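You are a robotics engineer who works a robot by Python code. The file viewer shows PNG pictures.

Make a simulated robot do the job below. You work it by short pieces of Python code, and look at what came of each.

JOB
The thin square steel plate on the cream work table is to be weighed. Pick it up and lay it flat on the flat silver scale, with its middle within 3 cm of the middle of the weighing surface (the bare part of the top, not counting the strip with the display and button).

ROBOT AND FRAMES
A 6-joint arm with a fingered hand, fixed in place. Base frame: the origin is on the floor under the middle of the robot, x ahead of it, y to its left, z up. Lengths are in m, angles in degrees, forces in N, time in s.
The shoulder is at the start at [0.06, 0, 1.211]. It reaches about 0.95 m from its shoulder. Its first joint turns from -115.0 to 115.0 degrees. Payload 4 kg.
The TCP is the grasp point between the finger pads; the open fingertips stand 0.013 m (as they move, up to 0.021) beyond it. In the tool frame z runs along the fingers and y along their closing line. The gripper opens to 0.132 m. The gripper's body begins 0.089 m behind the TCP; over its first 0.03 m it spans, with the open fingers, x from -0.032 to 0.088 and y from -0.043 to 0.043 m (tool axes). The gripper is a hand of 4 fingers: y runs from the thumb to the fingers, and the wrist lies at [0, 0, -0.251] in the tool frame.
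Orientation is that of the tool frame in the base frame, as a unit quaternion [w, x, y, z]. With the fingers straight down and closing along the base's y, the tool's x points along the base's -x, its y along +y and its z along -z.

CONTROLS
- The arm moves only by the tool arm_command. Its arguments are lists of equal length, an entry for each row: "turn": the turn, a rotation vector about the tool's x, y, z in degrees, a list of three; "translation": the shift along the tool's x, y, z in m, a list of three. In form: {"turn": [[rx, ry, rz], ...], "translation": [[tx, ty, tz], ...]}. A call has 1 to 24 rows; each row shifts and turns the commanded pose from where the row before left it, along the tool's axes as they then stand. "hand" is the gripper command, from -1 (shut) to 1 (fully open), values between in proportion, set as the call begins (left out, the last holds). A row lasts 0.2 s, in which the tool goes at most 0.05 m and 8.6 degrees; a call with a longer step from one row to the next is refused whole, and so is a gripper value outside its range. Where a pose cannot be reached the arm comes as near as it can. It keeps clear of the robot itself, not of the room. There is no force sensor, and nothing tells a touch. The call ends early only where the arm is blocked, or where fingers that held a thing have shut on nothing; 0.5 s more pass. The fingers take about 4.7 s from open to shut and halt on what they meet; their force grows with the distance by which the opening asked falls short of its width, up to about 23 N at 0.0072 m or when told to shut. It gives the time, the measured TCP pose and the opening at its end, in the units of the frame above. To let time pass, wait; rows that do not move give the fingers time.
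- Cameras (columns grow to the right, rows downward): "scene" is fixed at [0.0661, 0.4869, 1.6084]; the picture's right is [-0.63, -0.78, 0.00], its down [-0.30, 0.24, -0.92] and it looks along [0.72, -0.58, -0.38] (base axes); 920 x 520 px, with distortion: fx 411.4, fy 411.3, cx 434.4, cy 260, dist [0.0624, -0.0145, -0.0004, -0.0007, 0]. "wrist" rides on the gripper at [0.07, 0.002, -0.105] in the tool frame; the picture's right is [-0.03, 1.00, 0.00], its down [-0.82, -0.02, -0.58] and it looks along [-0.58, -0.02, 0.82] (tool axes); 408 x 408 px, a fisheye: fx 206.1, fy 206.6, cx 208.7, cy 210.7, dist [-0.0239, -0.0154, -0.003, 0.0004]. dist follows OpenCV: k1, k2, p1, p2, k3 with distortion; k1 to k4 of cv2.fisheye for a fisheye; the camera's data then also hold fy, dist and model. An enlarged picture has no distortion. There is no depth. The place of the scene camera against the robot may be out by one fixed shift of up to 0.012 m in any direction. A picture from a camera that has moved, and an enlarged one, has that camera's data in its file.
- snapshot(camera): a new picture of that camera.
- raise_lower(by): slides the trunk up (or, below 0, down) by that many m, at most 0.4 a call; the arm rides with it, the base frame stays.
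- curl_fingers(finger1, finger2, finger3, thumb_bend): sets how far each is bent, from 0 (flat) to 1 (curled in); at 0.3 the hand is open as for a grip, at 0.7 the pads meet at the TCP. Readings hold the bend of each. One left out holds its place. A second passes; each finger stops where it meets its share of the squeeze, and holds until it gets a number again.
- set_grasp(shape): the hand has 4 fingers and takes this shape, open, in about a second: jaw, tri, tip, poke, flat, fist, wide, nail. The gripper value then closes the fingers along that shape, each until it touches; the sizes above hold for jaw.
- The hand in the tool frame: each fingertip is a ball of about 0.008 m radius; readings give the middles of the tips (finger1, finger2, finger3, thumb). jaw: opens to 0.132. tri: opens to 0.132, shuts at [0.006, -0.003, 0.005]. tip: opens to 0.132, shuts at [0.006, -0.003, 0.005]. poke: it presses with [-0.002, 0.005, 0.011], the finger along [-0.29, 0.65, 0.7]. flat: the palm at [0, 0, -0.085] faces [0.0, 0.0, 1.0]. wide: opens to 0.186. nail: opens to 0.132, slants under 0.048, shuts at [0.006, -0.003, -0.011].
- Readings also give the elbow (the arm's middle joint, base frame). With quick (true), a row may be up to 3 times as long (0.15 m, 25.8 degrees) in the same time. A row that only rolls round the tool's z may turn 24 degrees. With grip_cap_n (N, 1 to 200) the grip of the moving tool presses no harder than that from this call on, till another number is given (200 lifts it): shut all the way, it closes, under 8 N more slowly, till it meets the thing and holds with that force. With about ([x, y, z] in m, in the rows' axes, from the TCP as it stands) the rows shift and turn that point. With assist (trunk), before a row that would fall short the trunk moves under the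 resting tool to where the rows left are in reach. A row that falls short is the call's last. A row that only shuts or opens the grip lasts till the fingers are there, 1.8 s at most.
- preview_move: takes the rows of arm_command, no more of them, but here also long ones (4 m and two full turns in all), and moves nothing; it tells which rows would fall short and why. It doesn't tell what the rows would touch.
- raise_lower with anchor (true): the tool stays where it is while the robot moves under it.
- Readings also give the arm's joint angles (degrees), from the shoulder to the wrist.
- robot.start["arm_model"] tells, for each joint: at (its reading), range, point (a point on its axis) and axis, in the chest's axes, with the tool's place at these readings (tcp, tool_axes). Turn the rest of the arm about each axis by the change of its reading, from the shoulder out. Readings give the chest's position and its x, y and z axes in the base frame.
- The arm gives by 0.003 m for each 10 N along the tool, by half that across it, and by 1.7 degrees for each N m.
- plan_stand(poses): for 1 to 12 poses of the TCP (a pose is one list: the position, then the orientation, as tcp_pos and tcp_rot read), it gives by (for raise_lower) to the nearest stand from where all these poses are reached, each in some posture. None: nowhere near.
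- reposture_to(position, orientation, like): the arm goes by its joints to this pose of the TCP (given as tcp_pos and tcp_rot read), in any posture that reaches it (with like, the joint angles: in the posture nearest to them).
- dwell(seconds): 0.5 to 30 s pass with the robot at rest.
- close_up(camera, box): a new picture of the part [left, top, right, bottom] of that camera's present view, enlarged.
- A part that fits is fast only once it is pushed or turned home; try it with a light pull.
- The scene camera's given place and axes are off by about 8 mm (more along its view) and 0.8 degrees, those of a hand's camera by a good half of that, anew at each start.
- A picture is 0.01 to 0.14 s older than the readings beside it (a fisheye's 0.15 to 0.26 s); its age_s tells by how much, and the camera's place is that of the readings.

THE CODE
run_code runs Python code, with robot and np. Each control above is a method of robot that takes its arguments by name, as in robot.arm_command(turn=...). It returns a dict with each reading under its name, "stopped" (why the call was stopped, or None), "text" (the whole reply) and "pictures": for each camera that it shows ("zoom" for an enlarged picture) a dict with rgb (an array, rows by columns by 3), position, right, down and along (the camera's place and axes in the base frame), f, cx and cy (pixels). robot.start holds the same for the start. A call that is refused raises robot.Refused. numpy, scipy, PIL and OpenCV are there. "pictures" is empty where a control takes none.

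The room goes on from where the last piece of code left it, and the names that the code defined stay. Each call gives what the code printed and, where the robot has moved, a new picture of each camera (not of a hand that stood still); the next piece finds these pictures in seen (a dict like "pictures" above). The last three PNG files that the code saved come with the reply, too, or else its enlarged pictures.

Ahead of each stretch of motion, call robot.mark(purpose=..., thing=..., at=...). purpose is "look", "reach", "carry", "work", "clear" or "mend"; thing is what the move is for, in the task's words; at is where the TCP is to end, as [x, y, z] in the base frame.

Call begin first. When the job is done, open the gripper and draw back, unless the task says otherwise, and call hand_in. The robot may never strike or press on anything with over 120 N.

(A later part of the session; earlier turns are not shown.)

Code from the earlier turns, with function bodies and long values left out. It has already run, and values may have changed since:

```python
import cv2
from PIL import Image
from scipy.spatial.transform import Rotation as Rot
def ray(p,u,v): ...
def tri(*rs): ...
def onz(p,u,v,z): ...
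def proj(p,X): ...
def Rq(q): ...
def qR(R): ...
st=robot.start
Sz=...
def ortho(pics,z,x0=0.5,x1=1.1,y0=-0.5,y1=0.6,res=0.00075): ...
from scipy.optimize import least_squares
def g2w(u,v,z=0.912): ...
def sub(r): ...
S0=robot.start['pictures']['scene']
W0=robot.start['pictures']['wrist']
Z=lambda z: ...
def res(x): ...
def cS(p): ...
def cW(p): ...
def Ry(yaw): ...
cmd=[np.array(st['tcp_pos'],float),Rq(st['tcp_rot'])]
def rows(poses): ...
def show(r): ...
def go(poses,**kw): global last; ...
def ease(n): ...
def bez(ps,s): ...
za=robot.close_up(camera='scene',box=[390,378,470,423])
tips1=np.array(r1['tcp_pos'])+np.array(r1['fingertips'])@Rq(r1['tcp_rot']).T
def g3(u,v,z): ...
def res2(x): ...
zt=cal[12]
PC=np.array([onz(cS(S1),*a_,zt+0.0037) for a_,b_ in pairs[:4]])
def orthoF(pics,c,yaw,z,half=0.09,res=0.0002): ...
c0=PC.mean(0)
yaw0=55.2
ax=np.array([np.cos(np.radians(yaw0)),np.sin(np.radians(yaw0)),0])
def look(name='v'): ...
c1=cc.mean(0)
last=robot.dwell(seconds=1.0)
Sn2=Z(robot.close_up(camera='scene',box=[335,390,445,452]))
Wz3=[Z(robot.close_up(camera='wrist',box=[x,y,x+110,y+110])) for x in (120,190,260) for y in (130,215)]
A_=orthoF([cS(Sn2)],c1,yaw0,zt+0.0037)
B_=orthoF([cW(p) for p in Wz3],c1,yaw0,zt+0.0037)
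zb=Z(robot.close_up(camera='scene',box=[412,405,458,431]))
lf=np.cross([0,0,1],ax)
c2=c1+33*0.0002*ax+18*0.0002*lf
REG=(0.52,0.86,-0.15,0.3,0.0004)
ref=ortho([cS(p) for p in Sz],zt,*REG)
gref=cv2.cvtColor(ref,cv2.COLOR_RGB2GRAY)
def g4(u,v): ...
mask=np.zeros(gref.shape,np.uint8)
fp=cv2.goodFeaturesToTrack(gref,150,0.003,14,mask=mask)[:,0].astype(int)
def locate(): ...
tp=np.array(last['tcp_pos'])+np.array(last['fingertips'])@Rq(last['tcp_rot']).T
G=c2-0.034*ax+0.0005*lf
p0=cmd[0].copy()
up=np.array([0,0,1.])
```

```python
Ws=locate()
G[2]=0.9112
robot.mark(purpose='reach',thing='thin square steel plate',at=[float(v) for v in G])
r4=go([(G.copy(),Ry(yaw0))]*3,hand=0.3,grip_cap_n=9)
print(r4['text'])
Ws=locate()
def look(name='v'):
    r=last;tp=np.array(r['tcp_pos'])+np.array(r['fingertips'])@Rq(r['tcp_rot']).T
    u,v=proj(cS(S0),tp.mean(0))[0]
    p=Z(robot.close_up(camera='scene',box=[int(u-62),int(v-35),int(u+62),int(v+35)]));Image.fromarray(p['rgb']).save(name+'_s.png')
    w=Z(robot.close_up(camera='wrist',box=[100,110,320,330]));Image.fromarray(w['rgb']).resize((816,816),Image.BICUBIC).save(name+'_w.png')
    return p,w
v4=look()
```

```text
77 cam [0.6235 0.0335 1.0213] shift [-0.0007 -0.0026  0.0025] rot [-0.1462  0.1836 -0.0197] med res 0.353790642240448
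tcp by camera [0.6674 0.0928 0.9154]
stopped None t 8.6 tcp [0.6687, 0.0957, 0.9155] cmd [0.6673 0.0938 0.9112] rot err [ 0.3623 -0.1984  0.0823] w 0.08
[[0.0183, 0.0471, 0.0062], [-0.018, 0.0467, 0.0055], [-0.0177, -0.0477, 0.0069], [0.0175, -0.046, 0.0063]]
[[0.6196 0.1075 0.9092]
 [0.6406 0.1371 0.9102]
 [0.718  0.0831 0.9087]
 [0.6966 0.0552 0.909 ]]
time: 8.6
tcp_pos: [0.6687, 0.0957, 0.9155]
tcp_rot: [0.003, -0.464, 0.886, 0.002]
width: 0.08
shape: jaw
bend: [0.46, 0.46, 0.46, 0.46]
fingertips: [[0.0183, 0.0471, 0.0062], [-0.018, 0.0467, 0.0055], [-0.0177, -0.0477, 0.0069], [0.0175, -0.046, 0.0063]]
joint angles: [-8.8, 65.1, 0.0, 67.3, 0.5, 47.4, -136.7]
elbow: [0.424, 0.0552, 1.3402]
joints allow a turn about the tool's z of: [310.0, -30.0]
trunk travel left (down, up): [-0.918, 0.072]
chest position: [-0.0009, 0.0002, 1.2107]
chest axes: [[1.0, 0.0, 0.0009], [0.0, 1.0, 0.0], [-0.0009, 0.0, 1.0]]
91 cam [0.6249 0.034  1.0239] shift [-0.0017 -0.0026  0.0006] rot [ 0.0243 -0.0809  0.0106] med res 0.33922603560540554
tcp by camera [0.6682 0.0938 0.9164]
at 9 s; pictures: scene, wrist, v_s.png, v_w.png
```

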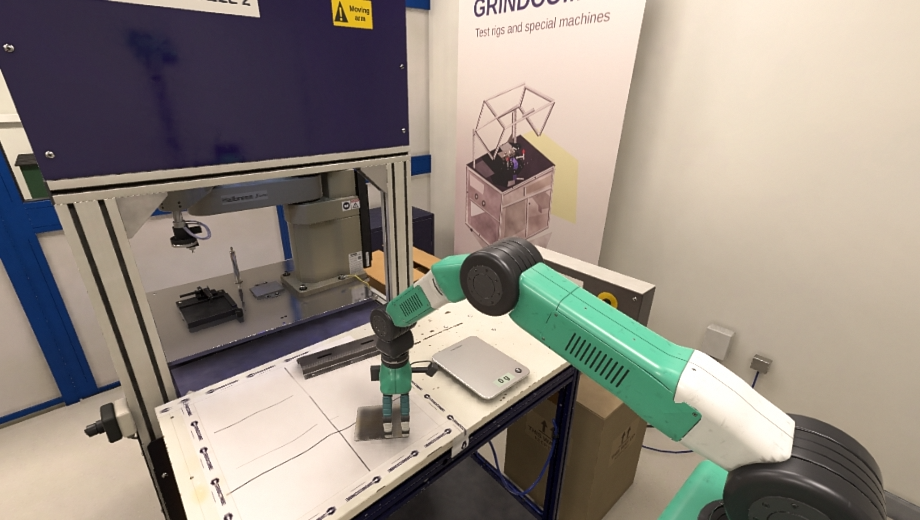

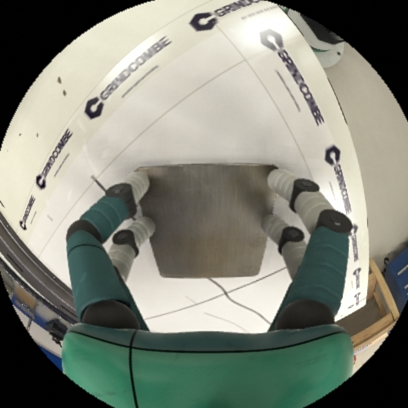

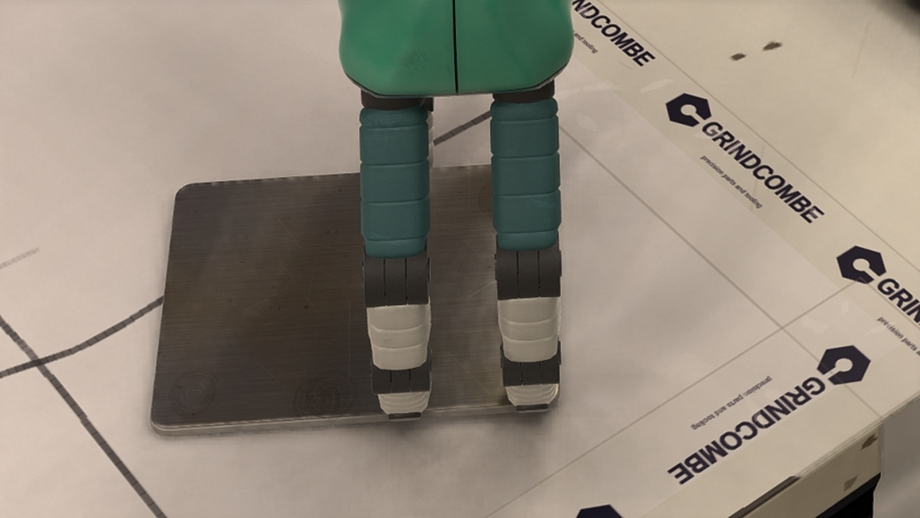

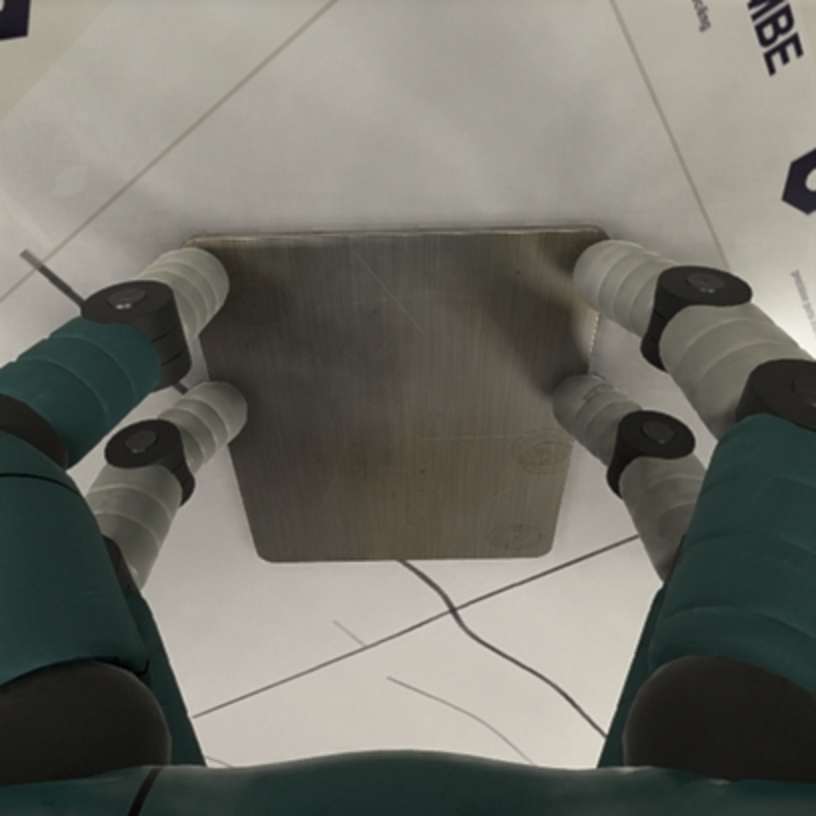

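```python
G=c2+0.022*ax+0.0005*lf;G[2]=0.9118
robot.mark(purpose='mend',thing='thin square steel plate',at=[float(v) for v in G])
p0=cmd[0].copy()
r5=go([(p0+0.006*up,Ry(yaw0))]+[(bez([p0+0.006*up,p0+0.02*up,G+0.02*up,G+0.008*up,G],s),Ry(yaw0)) for s in (0.15,0.35,0.55,0.75,0.9,1.0)],hand=0.14)
print(r5['chest axes'])
v5=look()
# near edge of the table, from the start picture
e=ortho([cS(p) for p in Sz],zt,0.53,0.57,-0.05,0.2,0.0002);Image.fromarray(e).save('edge.png')
```

```text
stopped stopped in row 4: the held thing left the tool; the commanded pose is now the measured one t 9.7 tcp [0.6864, 0.1234, 0.9266] cmd [0.6993 0.1398 0.9118] rot err [0.2031 0.1062 0.0823] w 0.0729
[[0.018, 0.0426, 0.0066], [-0.0176, 0.0437, 0.0054], [-0.0174, -0.0435, 0.0048], [0.0171, -0.045, 0.0063]]
[[0.6411 0.1329 0.9201]
 [0.6605 0.1628 0.9214]
 [0.7321 0.1129 0.9217]
 [0.7136 0.0837 0.9201]]
[[1.0, -0.0001, -0.0001], [0.0001, 1.0, -0.0002], [0.0001, 0.0002, 1.0]]
at 10 s; pictures: scene, wrist, v_s.png, v_w.png, edge.png
```

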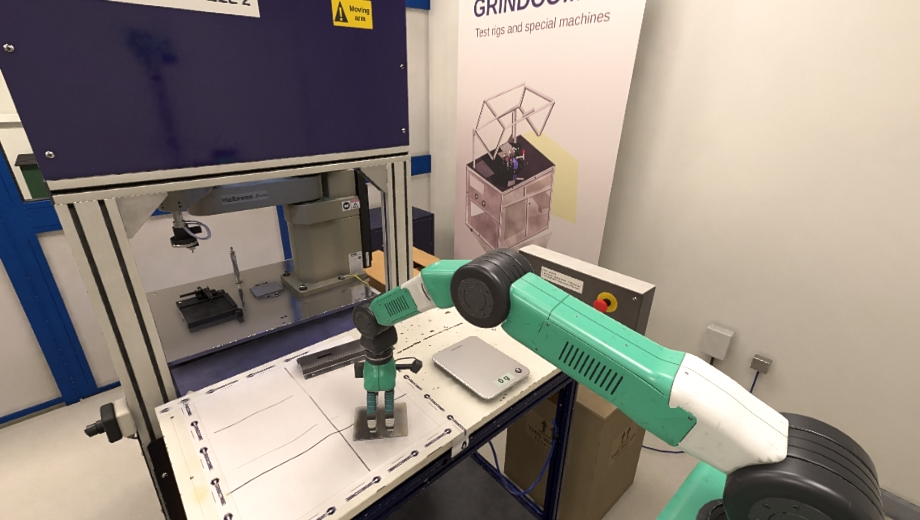

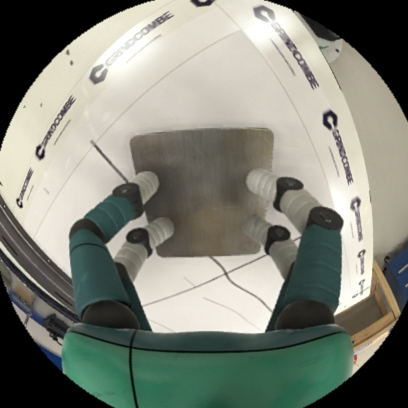

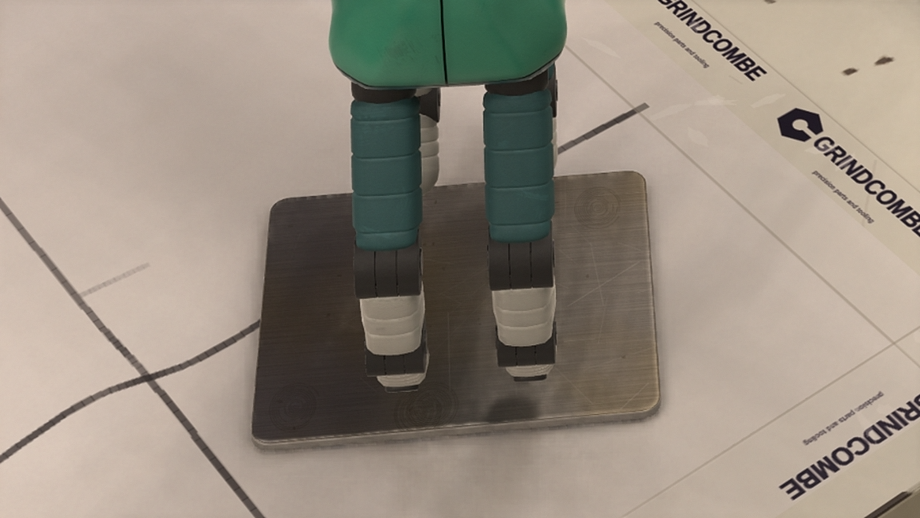

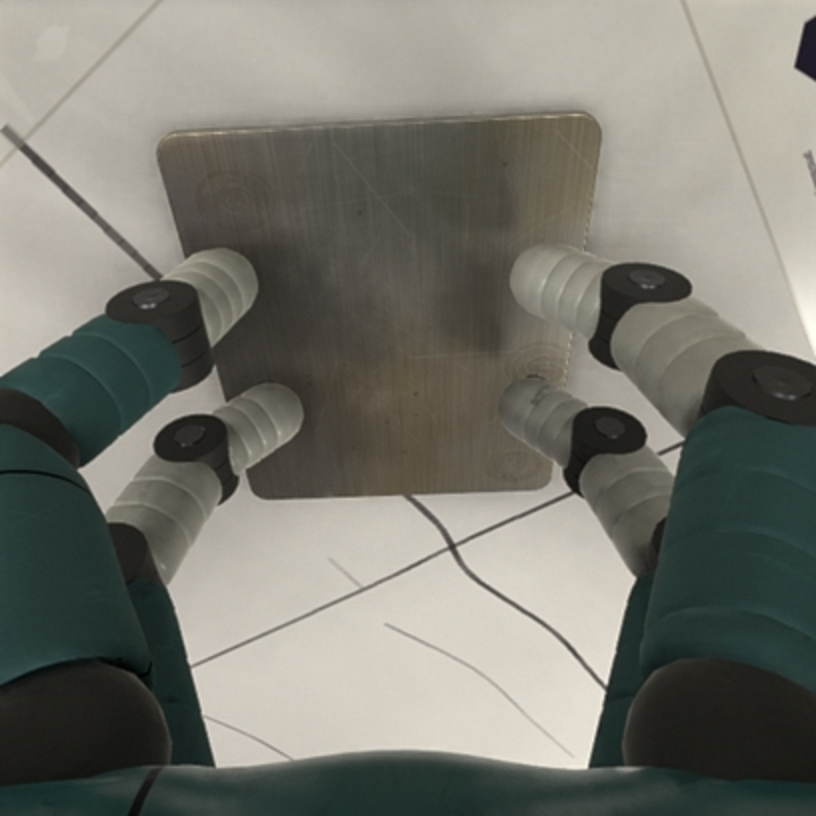

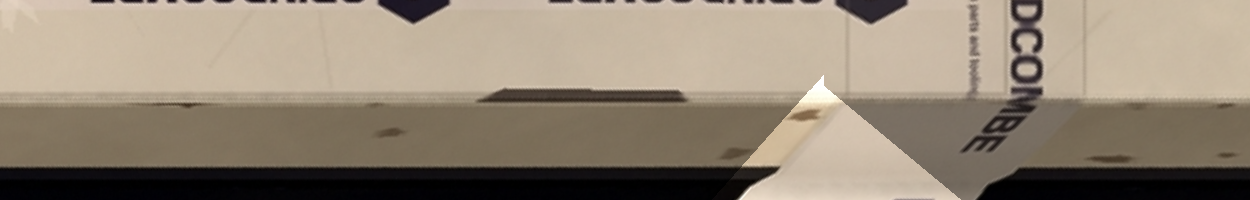

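```python
from scipy.ndimage import map_coordinates
from scipy.optimize import minimize
def fitplate(pics,c,yaw,z,name='cmp.png',rng=6):
    im=orthoF(pics,c,yaw,z);g=cv2.GaussianBlur(cv2.cvtColor(im,cv2.COLOR_RGB2GRAY).astype(float),(0,0),2)
    t=np.linspace(-.85,.85,40);o=np.ones_like(t)
    pts=np.r_[np.c_[t*248,-295*o],np.c_[t*248,295*o],np.c_[-248*o,t*295],np.c_[248*o,t*295]];n=np.r_[np.c_[0*o,-o],np.c_[0*o,o],np.c_[-o,0*o],np.c_[o,0*o]]
    def tf(x,P):
        a=np.radians(-x[2]);R=np.array([[np.cos(a),-np.sin(a)],[np.sin(a),np.cos(a)]]);return P@R.T+450+x[:2]
    def f(x):
        a=tf(x,pts+3*n);b=tf(x,pts-3*n)
        return -np.clip(map_coordinates(g,a.T[::-1],order=1)-map_coordinates(g,b.T[::-1],order=1),0,60).mean()
    best=min(((f(np.array([u,v,a])),u,v,a) for u in range(-60,61,6) for v in range(-60,61,6) for a in np.arange(-rng,rng+.1,1.5)))
    x=minimize(f,np.array(best[1:],float),method='Nelder-Mead',options=dict(initial_simplex=np.array(best[1:],float)+np.r_[np.zeros((1,3)),np.diag([3,3,.7])])).x
    e1=np.array([np.cos(np.radians(yaw)),np.sin(np.radians(yaw)),0]);e2=np.cross([0,0,1],e1)
    cv2.polylines(im,[np.round(tf(x,np.array([[-248,-295],[248,-295],[248,295],[-248,295]]))).astype(np.int32)],True,(255,0,0),1)
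    Image.fromarray(im).save(name)
    return np.array([c[0],c[1],z])-x[1]*0.0002*e1-x[0]*0.0002*e2,yaw+x[2]
Ws=locate()
c3,yaw3=fitplate(Ws,c2,yaw0,zt+0.0035);print(c3,yaw3,c2)
print(fitplate([cS(v5[0])],c2,yaw0,zt+0.003,'cmp2.png'))
```

```text
8 cam [0.6434 0.0623 1.0338] shift [-0.003  -0.0101  0.0068] rot [-0.0116  1.4041  0.3244] med res 1.1027712652948485
tcp by camera [0.6818 0.1141 0.9311]
[0.6936 0.1237 0.9031] 55.661408476637284 [0.6871 0.1214 0.9033]
(array([0.6917, 0.1231, 0.9026]), np.float64(56.662632385725686))
at 10 s; pictures: cmp.png, cmp2.png
```

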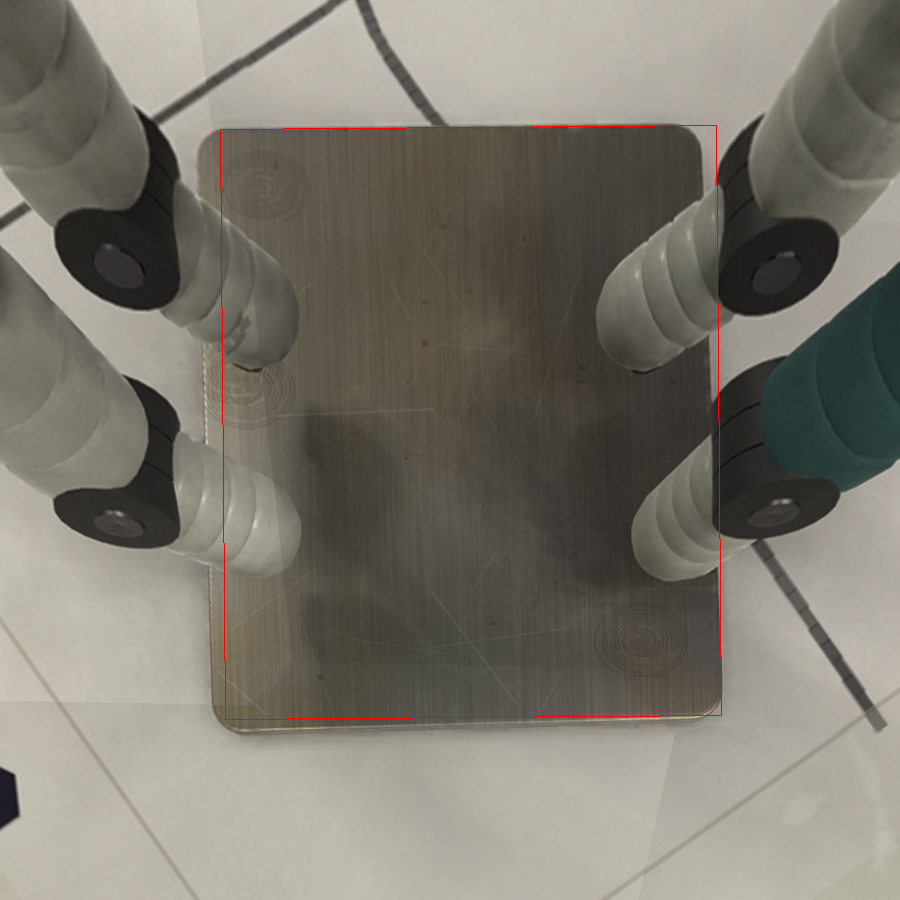

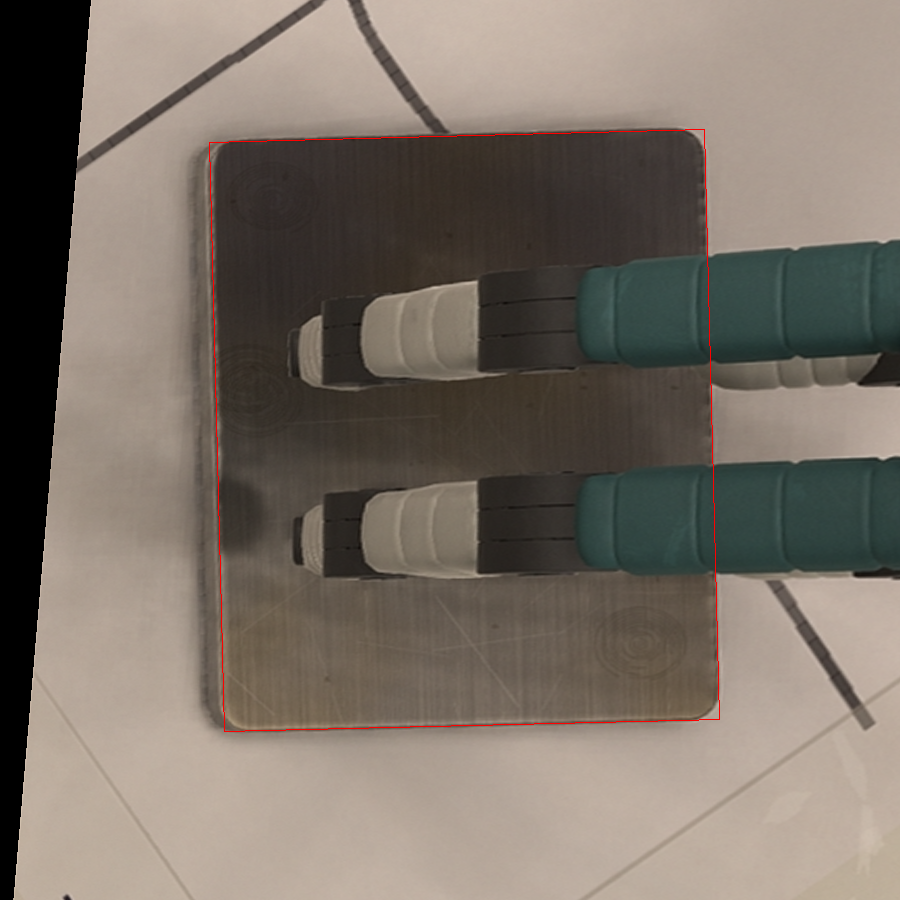

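```python
def resync(r):
    cmd[0]=np.array(r['tcp_pos'])-[0.001,0.001,0.0005];cmd[1]=Rot.from_rotvec([-0.2,0.05,0],degrees=True).as_matrix()@Rq(r['tcp_rot'])
resync(r5)
def go(poses,**kw):
    global last
    last=robot.arm_command(**rows(poses),**kw);cmd[0],cmd[1]=np.array(poses[-1][0]),poses[-1][1];show(last);print(last['chest axes'][0])
    if last['stopped']: resync(last)
    return last
def U(yaw): return np.array([np.cos(np.radians(yaw)),np.sin(np.radians(yaw)),0])
c3=np.array([0.6912,0.1235,0.9033]);yaw3=56.7
G=c3+0.022*U(yaw3);G[2]=0.9118
robot.mark(purpose='reach',thing='thin square steel plate',at=[float(v) for v in G])
p0=cmd[0].copy()
r6=go([(bez([p0,G+0.014*up,G],s),Ry(yaw0+(yaw3-yaw0)*min(1,s*1.5))) for s in (0.2,0.5,0.8,0.95,1,1)],hand=0.14)
Ws=locate()
v6=look()
print(fitplate([cS(v6[0])],c3,yaw3,zt+0.0036,'cmp2.png'))
```

```text
stopped None t 11.0 tcp [0.705, 0.1409, 0.9165] cmd [0.7033 0.1419 0.9118] rot err [0.1008 0.0544 0.0179] w 0.0744
[[0.0191, 0.0452, 0.006], [-0.0178, 0.0449, 0.0052], [-0.0177, -0.0442, 0.0051], [0.0172, -0.0447, 0.005]]
[[0.6567 0.1497 0.9106]
 [0.6772 0.1804 0.9114]
 [0.7517 0.1315 0.9113]
 [0.7329 0.102  0.9114]]
[1.0, 0.0, 0.001]
81 cam [0.6625 0.0782 1.0243] shift [-0.0015 -0.0015  0.002 ] rot [-0.0798  0.0137 -0.005 ] med res 0.3016303464664638
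tcp by camera [0.704  0.1396 0.9178]
(array([0.691 , 0.1236, 0.9032]), np.float64(56.700011881747095))
at 11 s; pictures: scene, wrist, v_s.png, v_w.png, cmp2.png
```

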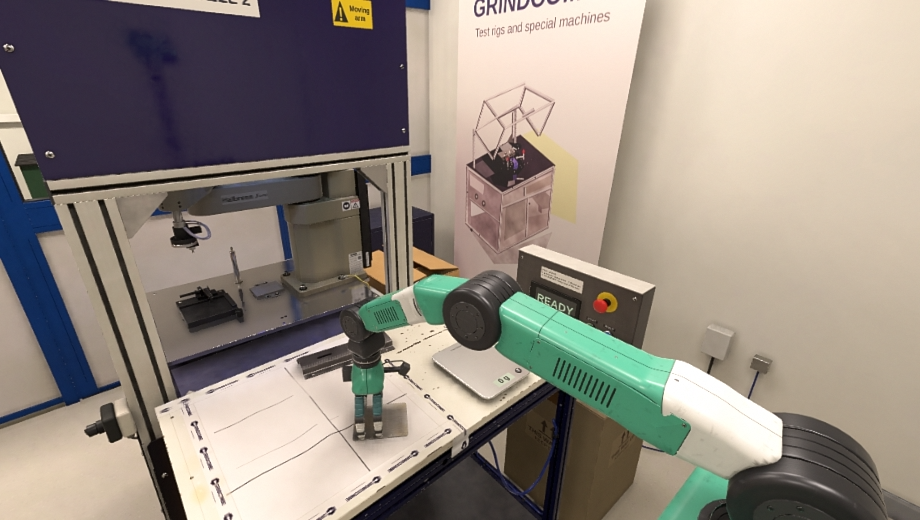

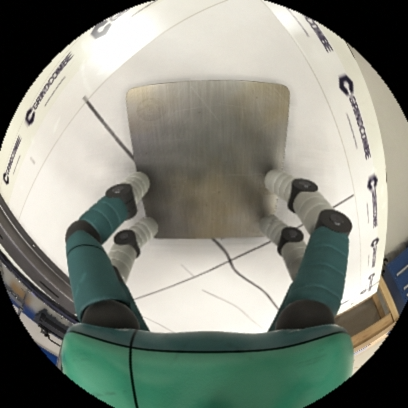

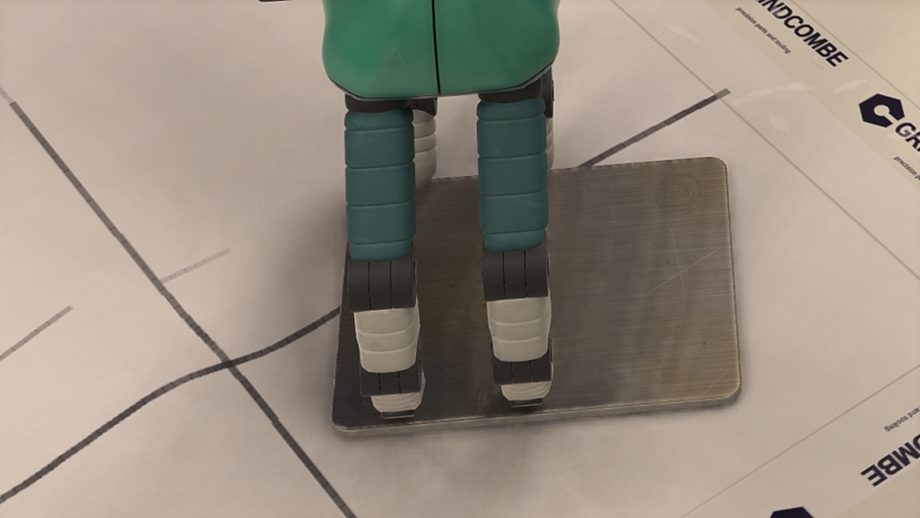

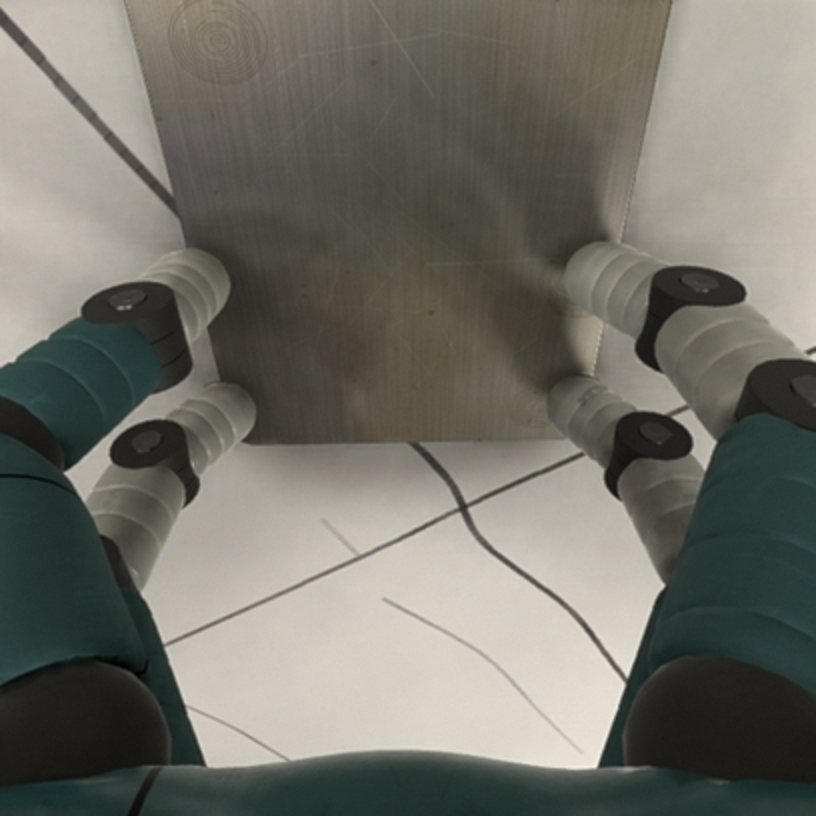

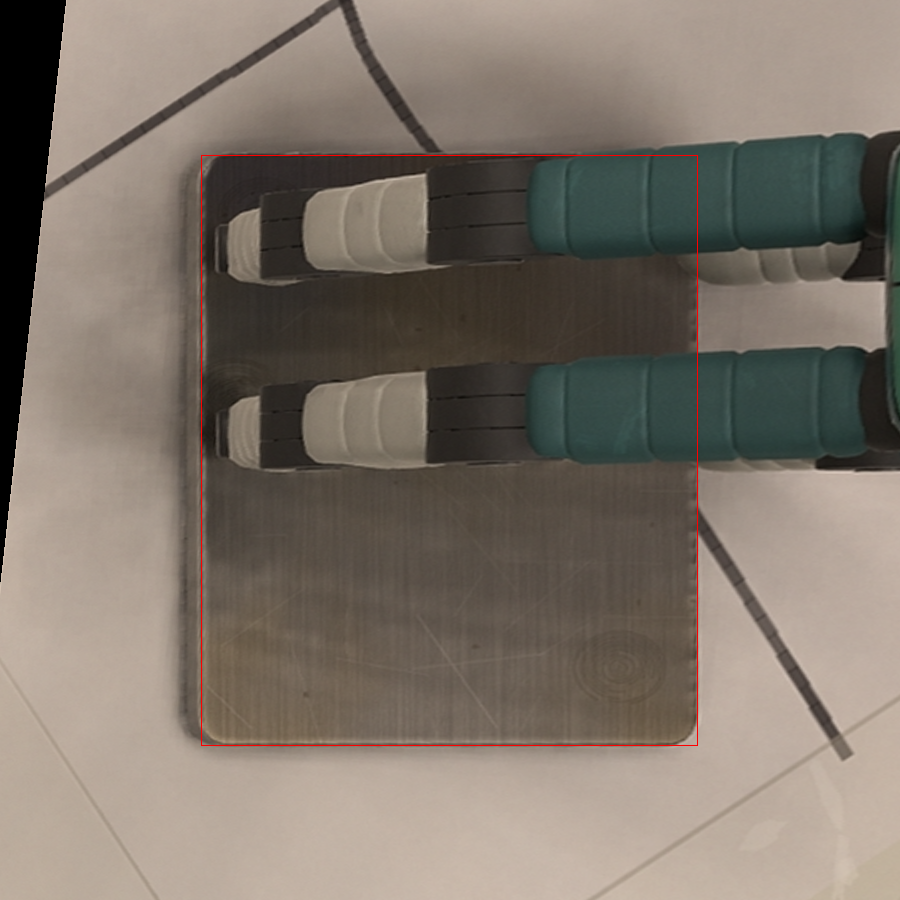

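```python
c3=np.array([0.691,0.1236,0.9118]);ce=np.array([0.58,0.06,0.9118])
off=cmd[0]-c3
def Rz(a): return Rot.from_euler('z',a,degrees=True).as_matrix()
path=[(bez([c3,[0.63,0.07,0.9118],ce],s)+Rz(-yaw3*s)@off,Ry(yaw3*(1-s))) for s in ease(14)]
robot.mark(purpose='work',thing='thin square steel plate',at=[0.581,0.06,0.916])
r7=go(path)
v7=look()
c4,yaw4=fitplate([cS(v7[0])],ce,0,zt+0.0036,'cmp2.png',rng=15);print(c4,yaw4)
```

```text
stopped None t 14.2 tcp [0.6053, 0.0625, 0.9167] cmd [0.602  0.0598 0.9118] rot err [ 1.0313 -0.8021  0.    ] w 0.0757
[[0.0177, 0.0461, 0.006], [-0.0184, 0.0464, 0.005], [-0.0178, -0.0453, 0.0046], [0.0172, -0.0447, 0.005]]
[[0.5877 0.1087 0.9113]
 [0.6238 0.109  0.9128]
 [0.6232 0.0173 0.9115]
 [0.5882 0.0179 0.9107]]
[1.0, 0.0, 0.0006]
[0.5892 0.0616 0.9032] 3.616398589951277
at 14 s; pictures: scene, wrist, v_s.png, v_w.png, cmp2.png
```

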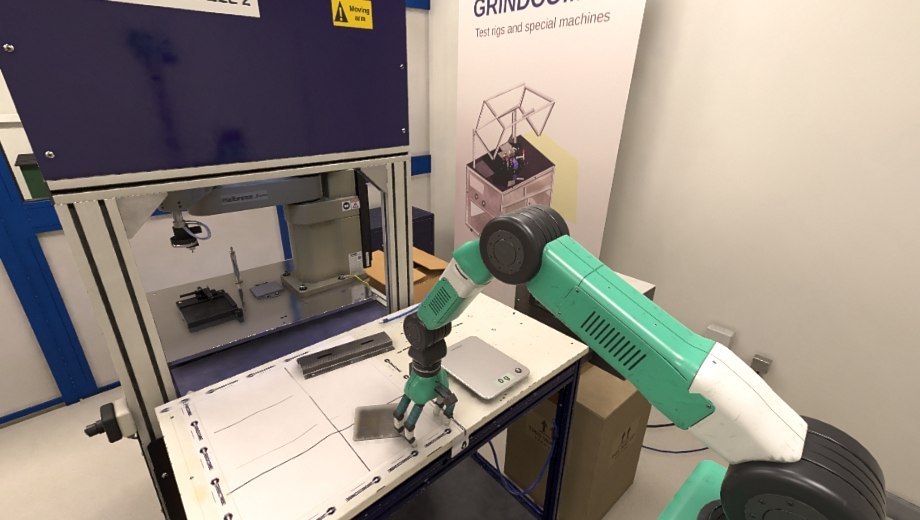

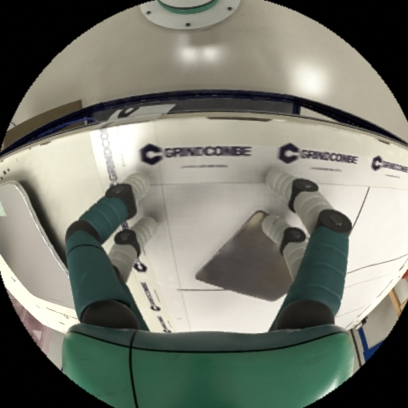

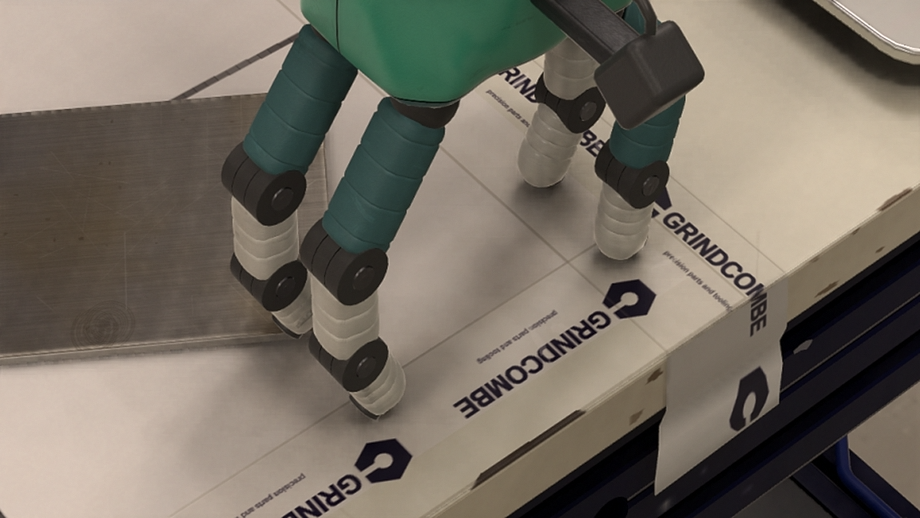

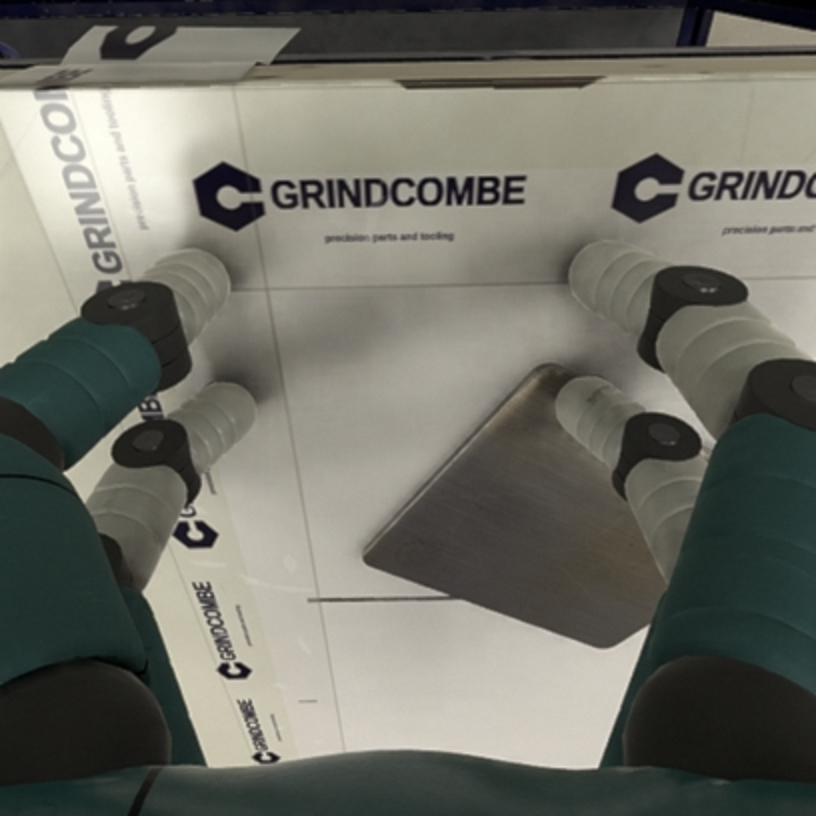

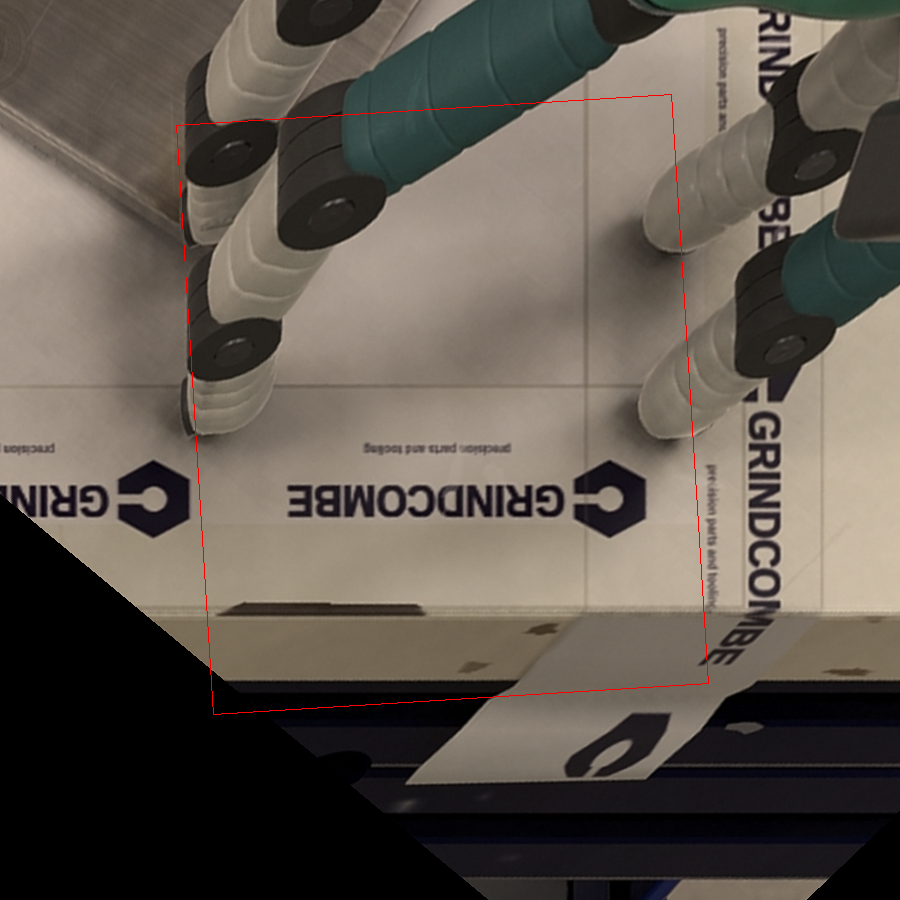

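```python
tp=np.array(last['tcp_pos'])+np.array(last['fingertips'])@Rq(last['tcp_rot']).T
u,v=proj(cS(S0),tp[0])[0]
n1=Z(robot.close_up(camera='scene',box=[int(u-22),int(v-20),int(u+12),int(v+8)]))
Image.fromarray(n1['rgb']).resize((1840,1036),Image.BICUBIC).save('n1.png')
n2=Z(robot.close_up(camera='wrist',box=[250,160,330,260]));Image.fromarray(n2['rgb']).resize((816,816),Image.BICUBIC).save('n2.png')
print(n1['f'],proj(cS(n1),tp)*2)
Sn=Z(robot.close_up(camera='scene',box=[335,390,445,452]))
c4,yaw4=fitplate([cS(Sn)],c3,yaw3,zt+0.0036,'cmp2.png');print(c4,yaw4)
```

```text
6508.3 [[1092.7747  720.2042]
 [ 772.615   384.6471]
 [1800.1793 -218.2378]
 [2109.7463   71.9098]]
[0.6911 0.1232 0.9032] 56.581822983525626
at 14 s; pictures: n1.png, n2.png, cmp2.png
```

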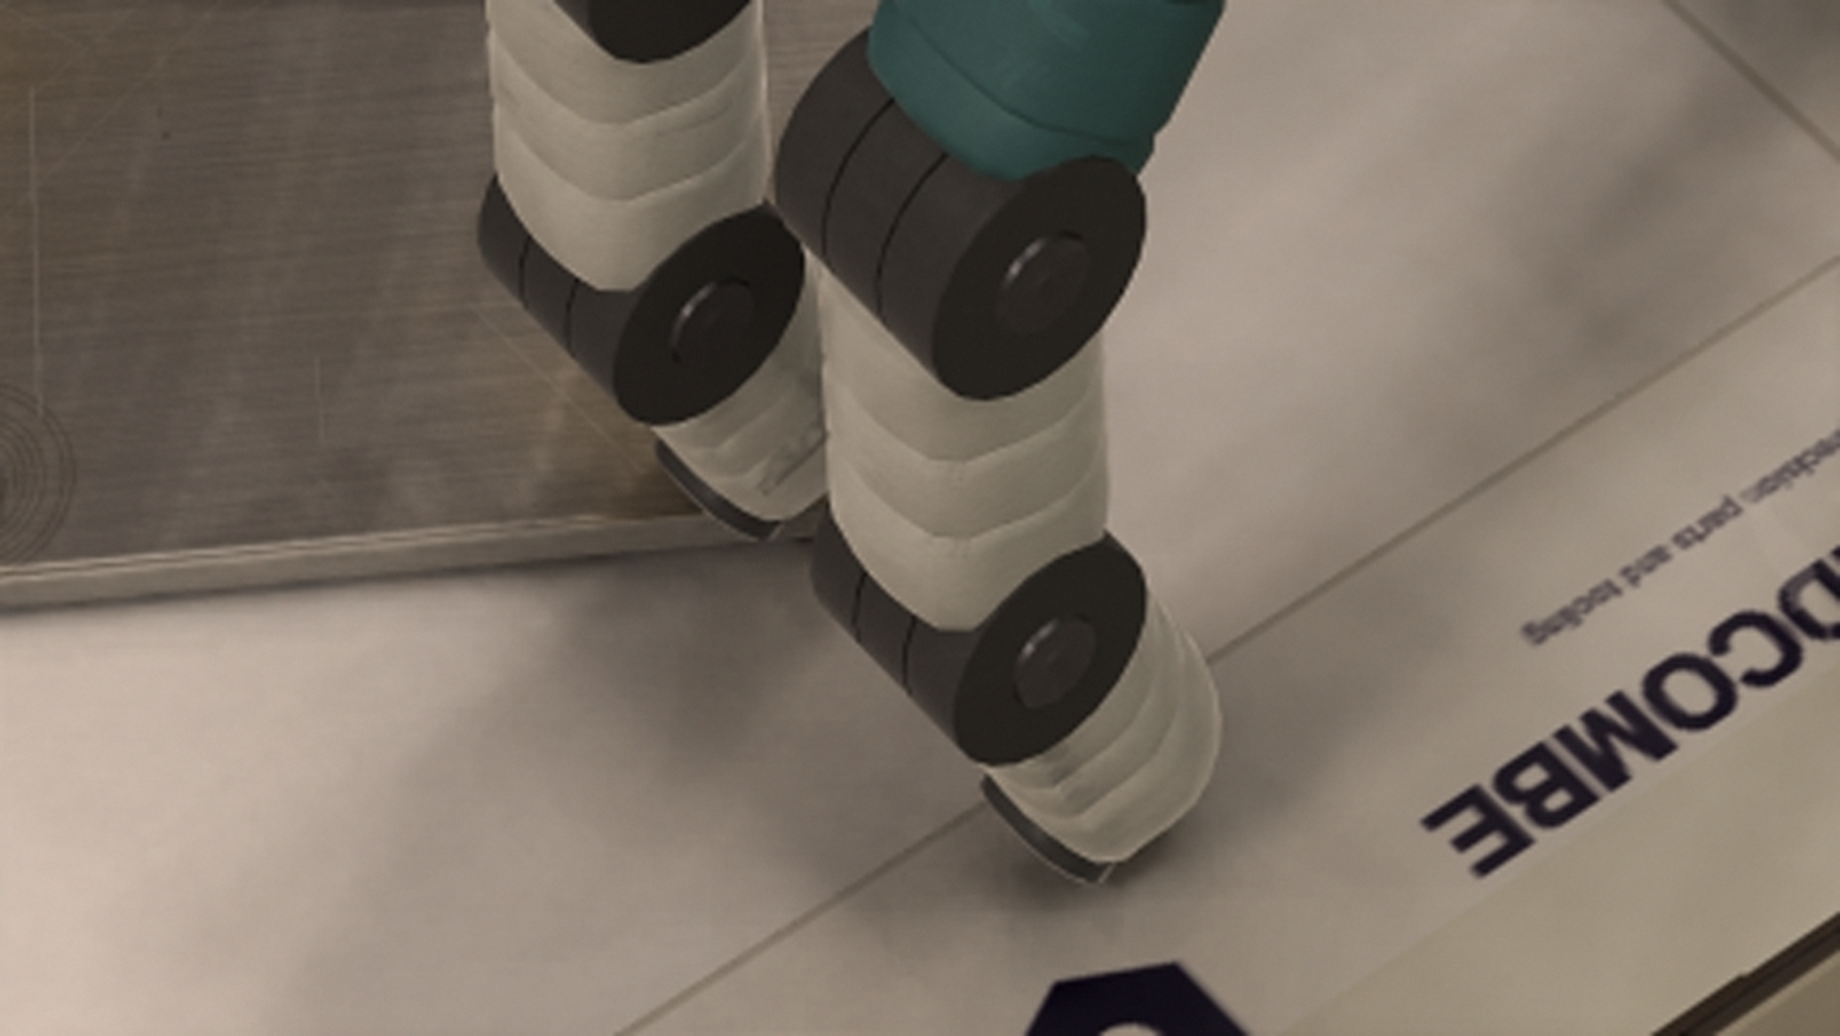

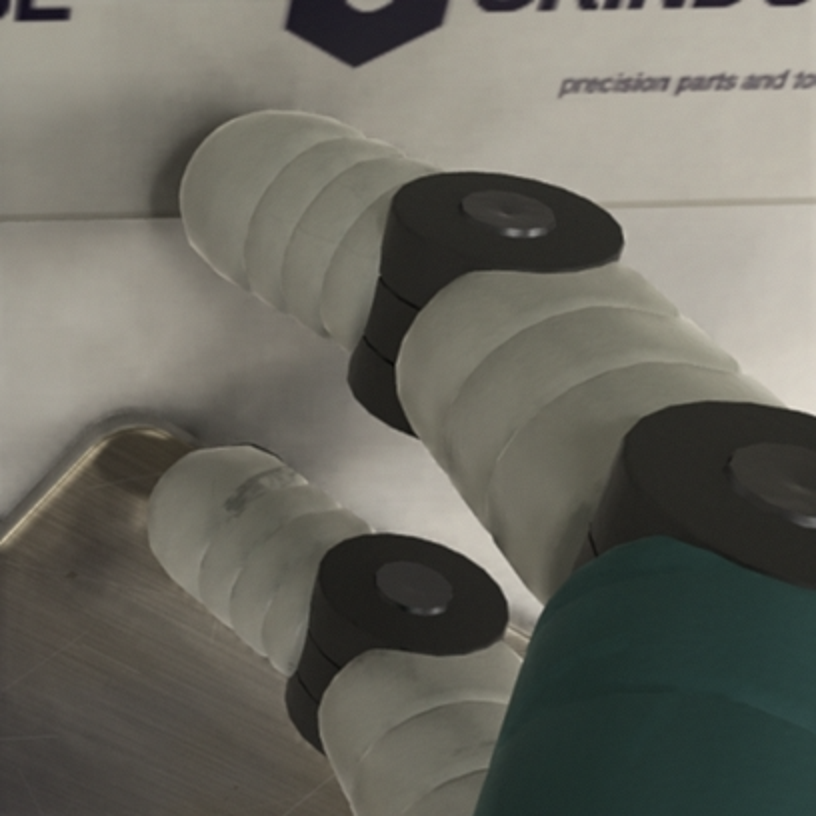

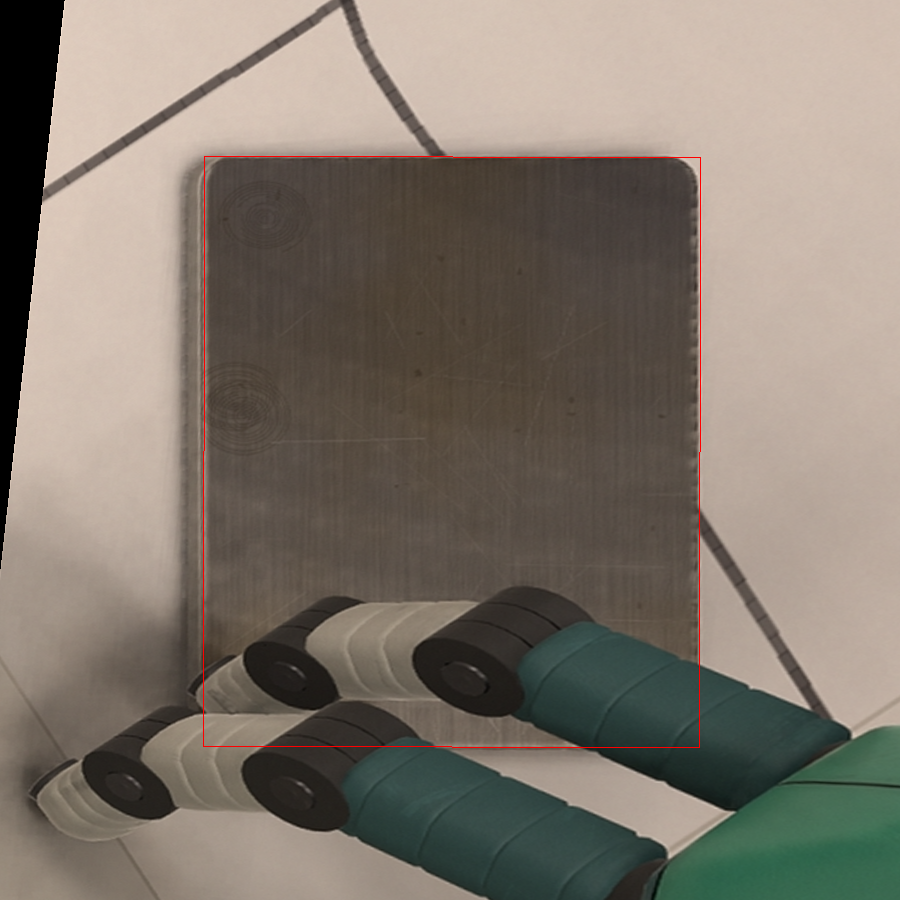

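```python
c4=np.array([0.6909,0.1234,0.9033]);yaw4=56.6
G=c4+0.022*U(yaw4)+[0,0.001,0];G[2]=0.936
robot.mark(purpose='mend',thing='thin square steel plate',at=[float(G[0]),float(G[1]),0.925])
p0=cmd[0].copy()+0.011*up
path=[(p0,Ry(0))]+[(bez([p0,p0+0.02*up,G+0.01*up,G],s),Ry(yaw4*e)) for s,e in zip([.1,.22,.35,.48,.6,.72,.83,.92,.975,1],ease(10))]
r8=go(path)
if not r8['stopped']:
    last=robot.set_grasp(shape='flat');show(last)
v8=look()
```

```text
stopped None t 16.7 tcp [0.7069, 0.1436, 0.9362] cmd [0.703  0.1428 0.936 ] rot err [-0.1009 -0.0544  0.017 ] w 0.0754
[[0.0177, 0.0461, 0.006], [-0.0179, 0.0446, 0.0062], [-0.0178, -0.0453, 0.0046], [0.0172, -0.0447, 0.005]]
[[0.6587 0.1542 0.9301]
 [0.6795 0.1831 0.9299]
 [0.7545 0.1335 0.9317]
 [0.7348 0.1046 0.9313]]
[1.0, 0.0, 0.0]
stopped None t 17.6 tcp [0.7069, 0.1435, 0.9362] cmd [0.703  0.1428 0.936 ] rot err [-0.2563 -0.0078 -0.2392] w 0.0002
[[0.0182, 0.0299, 0.016], [-0.0176, 0.012, 0.0139], [-0.0179, -0.0127, 0.0146], [0.0177, 0.0208, 0.0025]]
[[0.6719 0.1448 0.9202]
 [0.7067 0.1647 0.9222]
 [0.7274 0.1513 0.9216]
 [0.6798 0.1403 0.9337]]
at 18 s; pictures: scene, wrist, v_s.png, v_w.png
```

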